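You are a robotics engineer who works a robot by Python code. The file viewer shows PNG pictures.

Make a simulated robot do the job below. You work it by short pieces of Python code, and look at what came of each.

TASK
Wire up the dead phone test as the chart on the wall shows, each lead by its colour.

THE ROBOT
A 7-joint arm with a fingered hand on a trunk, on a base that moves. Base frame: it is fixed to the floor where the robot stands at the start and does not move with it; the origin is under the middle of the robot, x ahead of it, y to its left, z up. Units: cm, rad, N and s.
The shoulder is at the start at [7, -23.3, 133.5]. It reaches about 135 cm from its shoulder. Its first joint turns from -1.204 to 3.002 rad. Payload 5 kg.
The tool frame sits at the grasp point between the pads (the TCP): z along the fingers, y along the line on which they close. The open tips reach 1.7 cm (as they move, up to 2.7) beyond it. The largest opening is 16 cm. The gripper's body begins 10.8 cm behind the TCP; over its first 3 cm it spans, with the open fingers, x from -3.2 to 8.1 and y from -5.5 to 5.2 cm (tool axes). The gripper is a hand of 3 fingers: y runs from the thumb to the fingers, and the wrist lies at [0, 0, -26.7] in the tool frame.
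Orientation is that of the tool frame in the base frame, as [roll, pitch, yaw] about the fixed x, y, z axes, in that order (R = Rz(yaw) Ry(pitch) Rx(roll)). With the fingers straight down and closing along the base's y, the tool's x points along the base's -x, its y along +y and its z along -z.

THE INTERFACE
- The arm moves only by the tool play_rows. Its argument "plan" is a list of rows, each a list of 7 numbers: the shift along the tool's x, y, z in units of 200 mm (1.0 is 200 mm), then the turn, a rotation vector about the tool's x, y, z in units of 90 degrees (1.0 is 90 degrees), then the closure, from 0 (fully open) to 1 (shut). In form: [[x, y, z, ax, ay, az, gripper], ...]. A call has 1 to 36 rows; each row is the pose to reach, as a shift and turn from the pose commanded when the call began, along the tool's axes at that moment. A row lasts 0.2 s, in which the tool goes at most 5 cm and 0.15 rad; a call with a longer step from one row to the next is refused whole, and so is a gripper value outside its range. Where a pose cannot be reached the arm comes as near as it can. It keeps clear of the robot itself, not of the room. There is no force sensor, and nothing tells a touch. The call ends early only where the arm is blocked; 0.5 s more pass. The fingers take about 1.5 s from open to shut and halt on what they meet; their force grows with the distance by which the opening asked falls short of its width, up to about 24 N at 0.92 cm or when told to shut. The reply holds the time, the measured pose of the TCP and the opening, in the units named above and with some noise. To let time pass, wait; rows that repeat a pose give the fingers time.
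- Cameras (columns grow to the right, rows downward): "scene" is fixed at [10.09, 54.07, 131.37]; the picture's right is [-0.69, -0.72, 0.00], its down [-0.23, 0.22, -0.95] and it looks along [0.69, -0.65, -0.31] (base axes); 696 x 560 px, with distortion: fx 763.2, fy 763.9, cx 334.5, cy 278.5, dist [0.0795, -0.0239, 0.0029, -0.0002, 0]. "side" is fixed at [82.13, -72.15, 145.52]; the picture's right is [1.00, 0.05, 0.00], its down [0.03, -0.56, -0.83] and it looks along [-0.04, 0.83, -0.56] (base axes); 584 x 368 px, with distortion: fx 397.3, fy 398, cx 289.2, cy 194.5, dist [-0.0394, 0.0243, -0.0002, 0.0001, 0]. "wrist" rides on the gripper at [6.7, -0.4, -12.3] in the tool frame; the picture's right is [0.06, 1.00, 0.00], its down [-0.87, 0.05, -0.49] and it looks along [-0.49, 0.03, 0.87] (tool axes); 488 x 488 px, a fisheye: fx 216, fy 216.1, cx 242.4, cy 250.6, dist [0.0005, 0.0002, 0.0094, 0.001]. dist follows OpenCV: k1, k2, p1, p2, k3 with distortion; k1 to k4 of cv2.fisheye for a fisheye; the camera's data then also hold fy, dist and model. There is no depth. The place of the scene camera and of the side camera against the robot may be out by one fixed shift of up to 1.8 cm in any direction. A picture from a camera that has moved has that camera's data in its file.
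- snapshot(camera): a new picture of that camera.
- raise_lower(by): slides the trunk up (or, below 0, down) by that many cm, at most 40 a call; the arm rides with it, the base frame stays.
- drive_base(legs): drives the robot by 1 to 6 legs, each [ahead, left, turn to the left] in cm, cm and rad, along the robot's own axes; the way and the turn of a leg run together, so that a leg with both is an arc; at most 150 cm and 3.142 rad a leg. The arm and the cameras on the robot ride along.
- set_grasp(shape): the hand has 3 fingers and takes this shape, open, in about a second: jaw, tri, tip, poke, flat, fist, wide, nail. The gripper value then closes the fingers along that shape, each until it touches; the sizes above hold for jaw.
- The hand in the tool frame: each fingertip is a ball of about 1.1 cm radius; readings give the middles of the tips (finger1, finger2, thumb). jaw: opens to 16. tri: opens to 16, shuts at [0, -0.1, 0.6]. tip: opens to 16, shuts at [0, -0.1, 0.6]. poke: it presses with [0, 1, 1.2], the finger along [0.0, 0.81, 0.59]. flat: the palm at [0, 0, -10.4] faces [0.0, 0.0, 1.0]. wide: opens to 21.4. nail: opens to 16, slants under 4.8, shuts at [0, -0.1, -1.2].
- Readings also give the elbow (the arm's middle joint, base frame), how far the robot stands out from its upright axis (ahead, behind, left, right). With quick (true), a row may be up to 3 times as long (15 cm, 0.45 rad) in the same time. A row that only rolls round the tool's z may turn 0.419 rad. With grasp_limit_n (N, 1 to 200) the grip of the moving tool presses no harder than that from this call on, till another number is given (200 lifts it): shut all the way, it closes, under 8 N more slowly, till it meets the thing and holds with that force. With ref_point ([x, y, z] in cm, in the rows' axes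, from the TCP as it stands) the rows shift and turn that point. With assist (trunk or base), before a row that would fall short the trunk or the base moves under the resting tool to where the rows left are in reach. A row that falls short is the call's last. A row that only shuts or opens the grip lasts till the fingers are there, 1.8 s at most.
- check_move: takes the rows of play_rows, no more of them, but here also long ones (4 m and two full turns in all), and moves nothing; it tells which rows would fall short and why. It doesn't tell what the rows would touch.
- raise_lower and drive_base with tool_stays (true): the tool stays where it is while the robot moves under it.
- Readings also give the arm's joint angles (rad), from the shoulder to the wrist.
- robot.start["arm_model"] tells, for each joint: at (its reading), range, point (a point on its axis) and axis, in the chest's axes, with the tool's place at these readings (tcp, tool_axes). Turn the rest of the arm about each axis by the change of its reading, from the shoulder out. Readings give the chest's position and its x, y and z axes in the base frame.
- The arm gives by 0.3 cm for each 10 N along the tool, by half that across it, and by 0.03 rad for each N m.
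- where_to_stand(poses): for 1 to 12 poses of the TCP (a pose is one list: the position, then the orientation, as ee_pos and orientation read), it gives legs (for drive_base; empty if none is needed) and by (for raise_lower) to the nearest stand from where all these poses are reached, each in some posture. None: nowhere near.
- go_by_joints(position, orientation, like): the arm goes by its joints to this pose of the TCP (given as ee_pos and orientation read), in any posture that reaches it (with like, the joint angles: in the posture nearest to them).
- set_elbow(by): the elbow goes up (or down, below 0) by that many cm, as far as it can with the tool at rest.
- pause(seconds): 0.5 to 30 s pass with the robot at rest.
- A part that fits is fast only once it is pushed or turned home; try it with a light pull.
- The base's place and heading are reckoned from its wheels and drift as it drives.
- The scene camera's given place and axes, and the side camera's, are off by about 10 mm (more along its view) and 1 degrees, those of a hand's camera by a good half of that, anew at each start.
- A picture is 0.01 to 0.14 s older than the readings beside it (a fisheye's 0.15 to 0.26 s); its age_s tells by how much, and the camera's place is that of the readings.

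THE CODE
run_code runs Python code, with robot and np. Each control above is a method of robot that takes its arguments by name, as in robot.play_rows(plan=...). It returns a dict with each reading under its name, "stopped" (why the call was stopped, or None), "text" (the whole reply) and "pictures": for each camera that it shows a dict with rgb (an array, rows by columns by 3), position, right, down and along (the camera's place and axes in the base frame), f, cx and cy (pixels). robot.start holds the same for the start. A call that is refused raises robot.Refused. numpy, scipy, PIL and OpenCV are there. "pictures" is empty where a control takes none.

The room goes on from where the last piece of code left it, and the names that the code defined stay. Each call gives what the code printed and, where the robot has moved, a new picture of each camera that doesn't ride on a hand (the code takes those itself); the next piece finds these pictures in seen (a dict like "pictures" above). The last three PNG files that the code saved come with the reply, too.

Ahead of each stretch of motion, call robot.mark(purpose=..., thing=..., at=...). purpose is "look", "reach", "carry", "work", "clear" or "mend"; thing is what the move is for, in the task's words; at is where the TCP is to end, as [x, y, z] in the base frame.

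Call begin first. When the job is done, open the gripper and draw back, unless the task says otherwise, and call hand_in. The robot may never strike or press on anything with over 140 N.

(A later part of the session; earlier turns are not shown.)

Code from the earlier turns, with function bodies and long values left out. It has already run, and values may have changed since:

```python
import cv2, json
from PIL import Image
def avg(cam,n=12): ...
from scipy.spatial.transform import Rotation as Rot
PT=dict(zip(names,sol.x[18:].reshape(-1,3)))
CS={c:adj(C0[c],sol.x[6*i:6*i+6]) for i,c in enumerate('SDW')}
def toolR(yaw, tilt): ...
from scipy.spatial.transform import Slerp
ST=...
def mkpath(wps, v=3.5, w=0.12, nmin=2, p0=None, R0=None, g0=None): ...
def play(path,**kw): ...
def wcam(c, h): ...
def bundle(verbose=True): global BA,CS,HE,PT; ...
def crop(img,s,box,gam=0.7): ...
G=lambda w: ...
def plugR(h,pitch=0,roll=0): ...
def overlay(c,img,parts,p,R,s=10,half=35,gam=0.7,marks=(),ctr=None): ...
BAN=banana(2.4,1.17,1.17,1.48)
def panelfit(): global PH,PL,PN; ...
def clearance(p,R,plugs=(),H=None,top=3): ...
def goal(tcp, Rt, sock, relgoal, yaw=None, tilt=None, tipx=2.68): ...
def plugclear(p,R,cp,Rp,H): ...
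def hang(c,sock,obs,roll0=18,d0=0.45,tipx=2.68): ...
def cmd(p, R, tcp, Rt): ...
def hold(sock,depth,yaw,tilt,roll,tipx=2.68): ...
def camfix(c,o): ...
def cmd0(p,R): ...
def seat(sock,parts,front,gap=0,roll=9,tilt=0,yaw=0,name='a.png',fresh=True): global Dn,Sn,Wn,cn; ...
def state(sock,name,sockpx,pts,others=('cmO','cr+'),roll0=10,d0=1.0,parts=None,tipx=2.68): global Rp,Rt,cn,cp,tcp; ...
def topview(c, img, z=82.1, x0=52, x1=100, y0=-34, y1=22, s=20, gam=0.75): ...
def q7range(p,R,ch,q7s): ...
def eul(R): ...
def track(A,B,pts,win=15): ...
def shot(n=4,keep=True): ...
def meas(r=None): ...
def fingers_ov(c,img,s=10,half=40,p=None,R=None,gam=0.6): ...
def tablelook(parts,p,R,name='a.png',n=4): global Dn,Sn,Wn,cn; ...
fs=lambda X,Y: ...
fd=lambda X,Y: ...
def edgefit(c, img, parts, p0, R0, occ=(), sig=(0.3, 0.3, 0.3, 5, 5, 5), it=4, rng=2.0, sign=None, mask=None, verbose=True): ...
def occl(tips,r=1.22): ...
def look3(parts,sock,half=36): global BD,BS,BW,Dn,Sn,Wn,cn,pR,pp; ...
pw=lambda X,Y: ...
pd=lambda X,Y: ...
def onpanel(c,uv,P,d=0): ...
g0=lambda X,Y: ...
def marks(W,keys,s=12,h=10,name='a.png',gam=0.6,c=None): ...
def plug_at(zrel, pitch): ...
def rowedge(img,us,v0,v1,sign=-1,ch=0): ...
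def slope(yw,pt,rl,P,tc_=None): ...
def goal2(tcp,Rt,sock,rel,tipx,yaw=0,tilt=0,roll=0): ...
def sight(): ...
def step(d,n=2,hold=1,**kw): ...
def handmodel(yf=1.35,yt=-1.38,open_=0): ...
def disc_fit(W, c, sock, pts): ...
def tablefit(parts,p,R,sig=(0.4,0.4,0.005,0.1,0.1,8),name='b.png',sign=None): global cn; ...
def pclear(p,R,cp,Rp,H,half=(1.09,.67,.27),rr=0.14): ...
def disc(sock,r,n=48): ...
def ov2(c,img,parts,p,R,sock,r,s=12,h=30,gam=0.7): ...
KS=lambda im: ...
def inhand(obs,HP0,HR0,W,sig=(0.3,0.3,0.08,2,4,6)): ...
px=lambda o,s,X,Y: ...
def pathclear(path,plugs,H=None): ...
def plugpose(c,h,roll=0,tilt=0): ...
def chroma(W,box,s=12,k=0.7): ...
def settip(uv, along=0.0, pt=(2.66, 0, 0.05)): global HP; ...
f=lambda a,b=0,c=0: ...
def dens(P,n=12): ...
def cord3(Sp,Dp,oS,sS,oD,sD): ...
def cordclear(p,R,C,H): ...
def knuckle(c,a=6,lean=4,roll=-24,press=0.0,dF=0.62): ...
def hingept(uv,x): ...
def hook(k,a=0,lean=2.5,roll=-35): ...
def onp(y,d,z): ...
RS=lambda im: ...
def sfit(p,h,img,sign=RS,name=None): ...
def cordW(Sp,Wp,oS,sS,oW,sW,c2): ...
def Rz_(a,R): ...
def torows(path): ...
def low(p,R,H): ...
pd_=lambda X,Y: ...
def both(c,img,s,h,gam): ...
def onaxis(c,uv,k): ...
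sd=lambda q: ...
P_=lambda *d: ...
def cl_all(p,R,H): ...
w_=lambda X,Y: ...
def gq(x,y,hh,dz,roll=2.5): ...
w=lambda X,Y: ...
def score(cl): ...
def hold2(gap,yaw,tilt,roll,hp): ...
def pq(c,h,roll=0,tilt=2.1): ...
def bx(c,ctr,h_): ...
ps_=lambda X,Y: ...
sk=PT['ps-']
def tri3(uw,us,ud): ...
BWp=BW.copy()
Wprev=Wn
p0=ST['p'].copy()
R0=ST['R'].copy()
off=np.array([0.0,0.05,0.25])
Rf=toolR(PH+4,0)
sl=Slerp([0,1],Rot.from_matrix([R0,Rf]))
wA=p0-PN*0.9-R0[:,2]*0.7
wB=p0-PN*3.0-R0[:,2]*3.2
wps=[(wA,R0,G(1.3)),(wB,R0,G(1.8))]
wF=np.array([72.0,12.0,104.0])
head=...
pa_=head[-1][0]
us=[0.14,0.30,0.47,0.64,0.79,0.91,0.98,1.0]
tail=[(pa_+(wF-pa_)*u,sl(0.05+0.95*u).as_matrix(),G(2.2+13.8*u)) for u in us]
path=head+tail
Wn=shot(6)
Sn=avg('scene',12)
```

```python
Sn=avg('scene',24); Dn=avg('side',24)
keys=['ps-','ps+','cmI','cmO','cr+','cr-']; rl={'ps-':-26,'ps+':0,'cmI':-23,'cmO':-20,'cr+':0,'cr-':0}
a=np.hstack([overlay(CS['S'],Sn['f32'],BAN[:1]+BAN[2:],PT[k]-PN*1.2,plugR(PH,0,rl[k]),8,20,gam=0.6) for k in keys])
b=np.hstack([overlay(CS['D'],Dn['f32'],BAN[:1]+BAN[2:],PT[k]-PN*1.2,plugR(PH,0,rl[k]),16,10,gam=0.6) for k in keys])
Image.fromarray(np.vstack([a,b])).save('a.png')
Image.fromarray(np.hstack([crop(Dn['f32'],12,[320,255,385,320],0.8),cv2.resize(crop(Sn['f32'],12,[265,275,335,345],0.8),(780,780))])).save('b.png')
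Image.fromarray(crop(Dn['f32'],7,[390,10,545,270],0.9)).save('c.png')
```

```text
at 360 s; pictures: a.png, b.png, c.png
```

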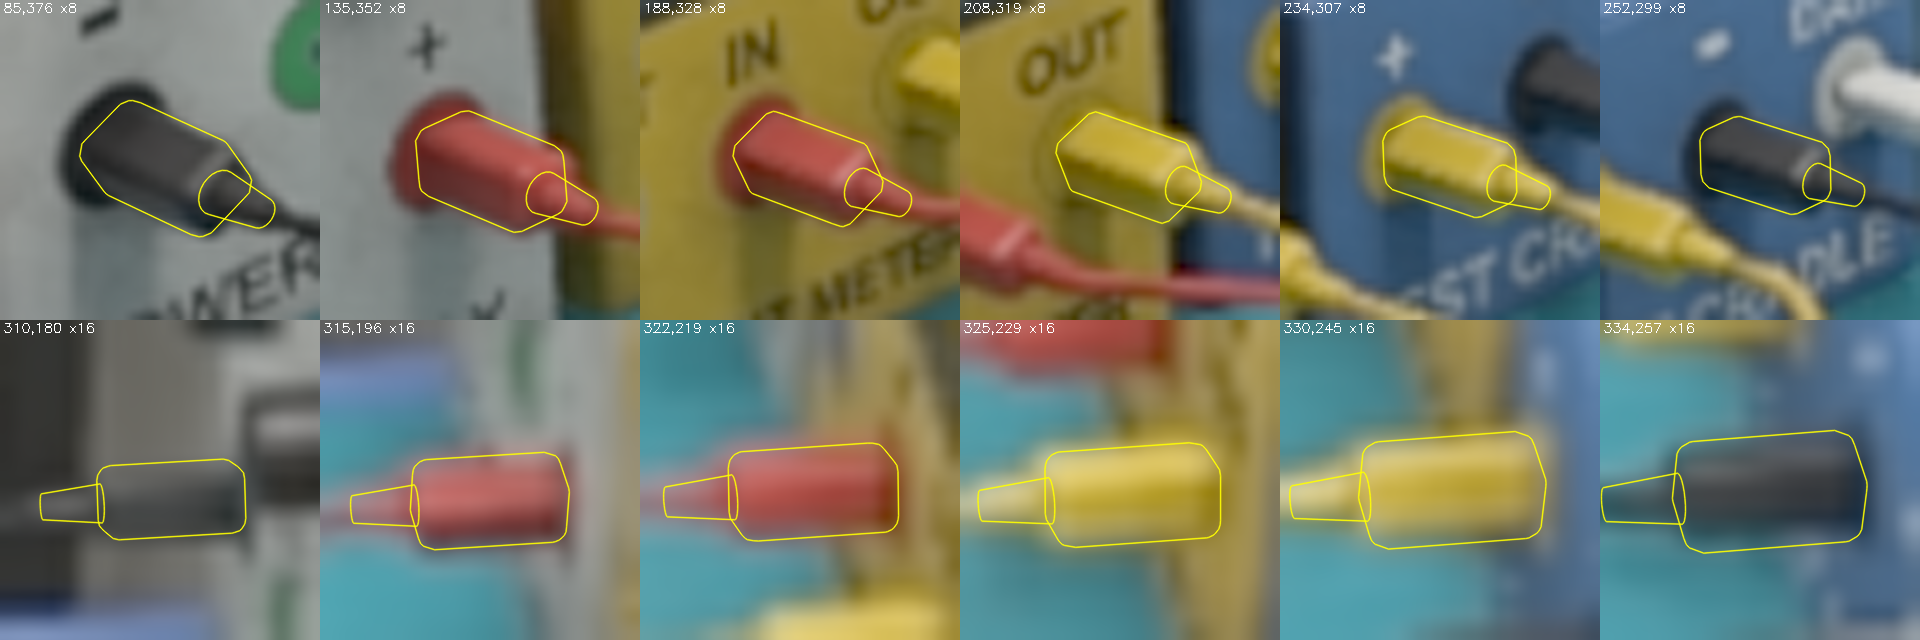

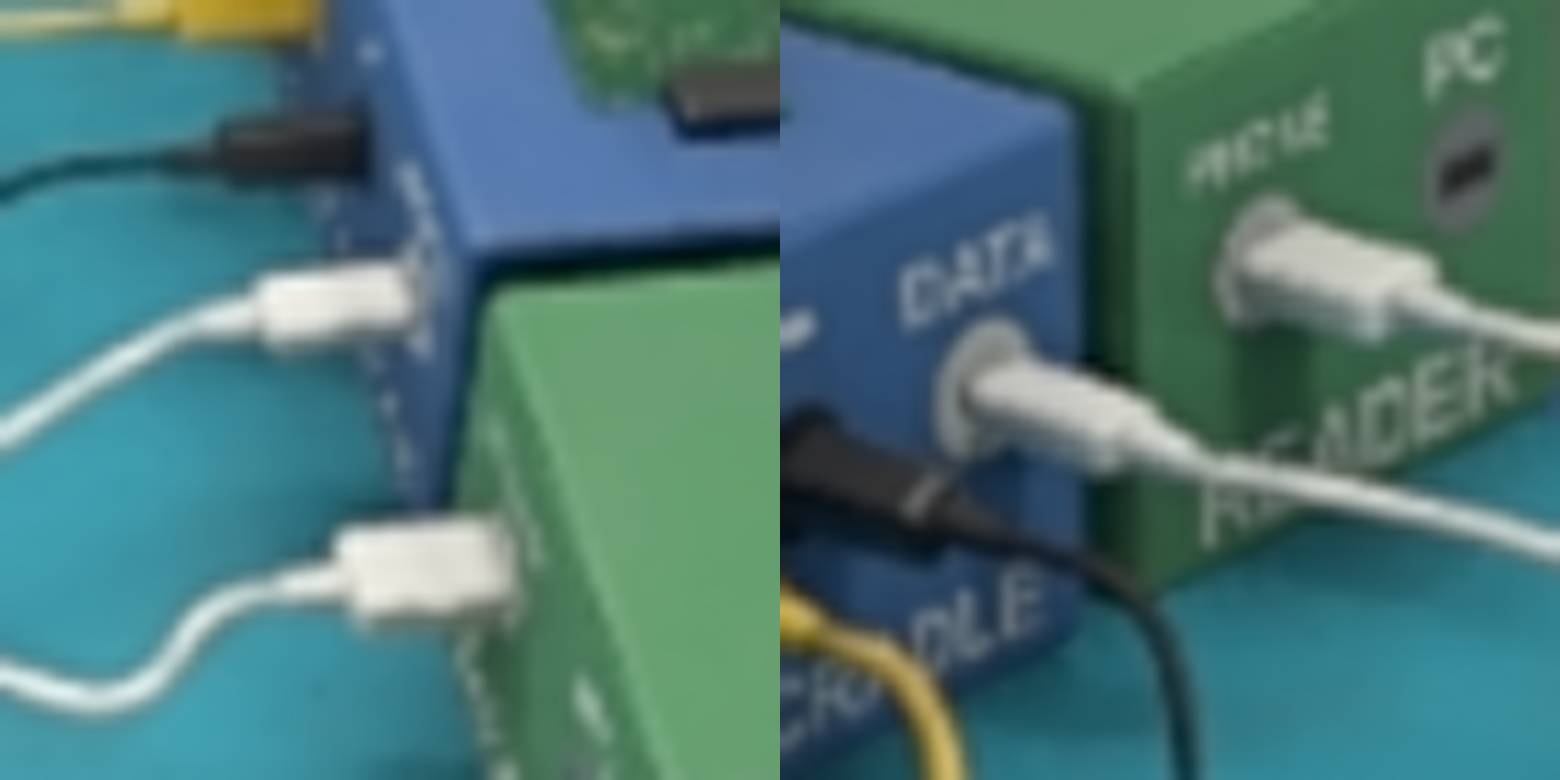

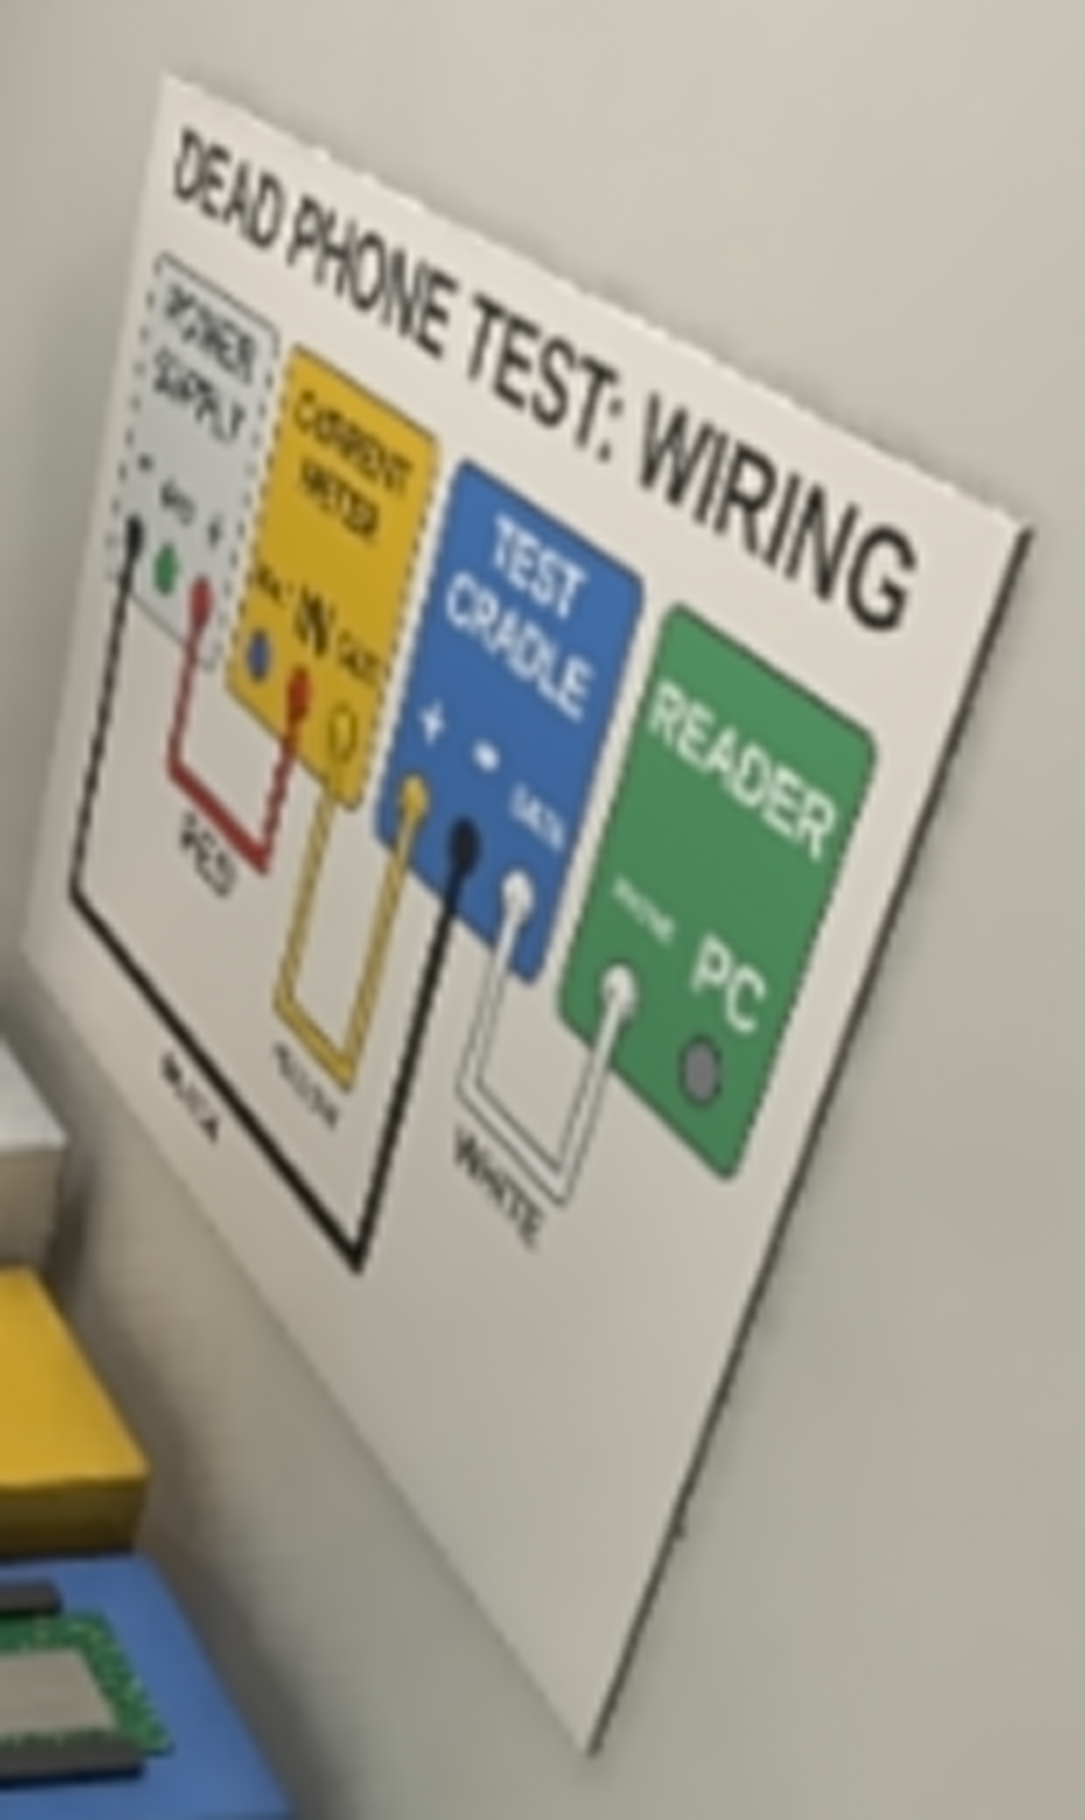

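Request:
hand_in()

```text
Handed in.
```

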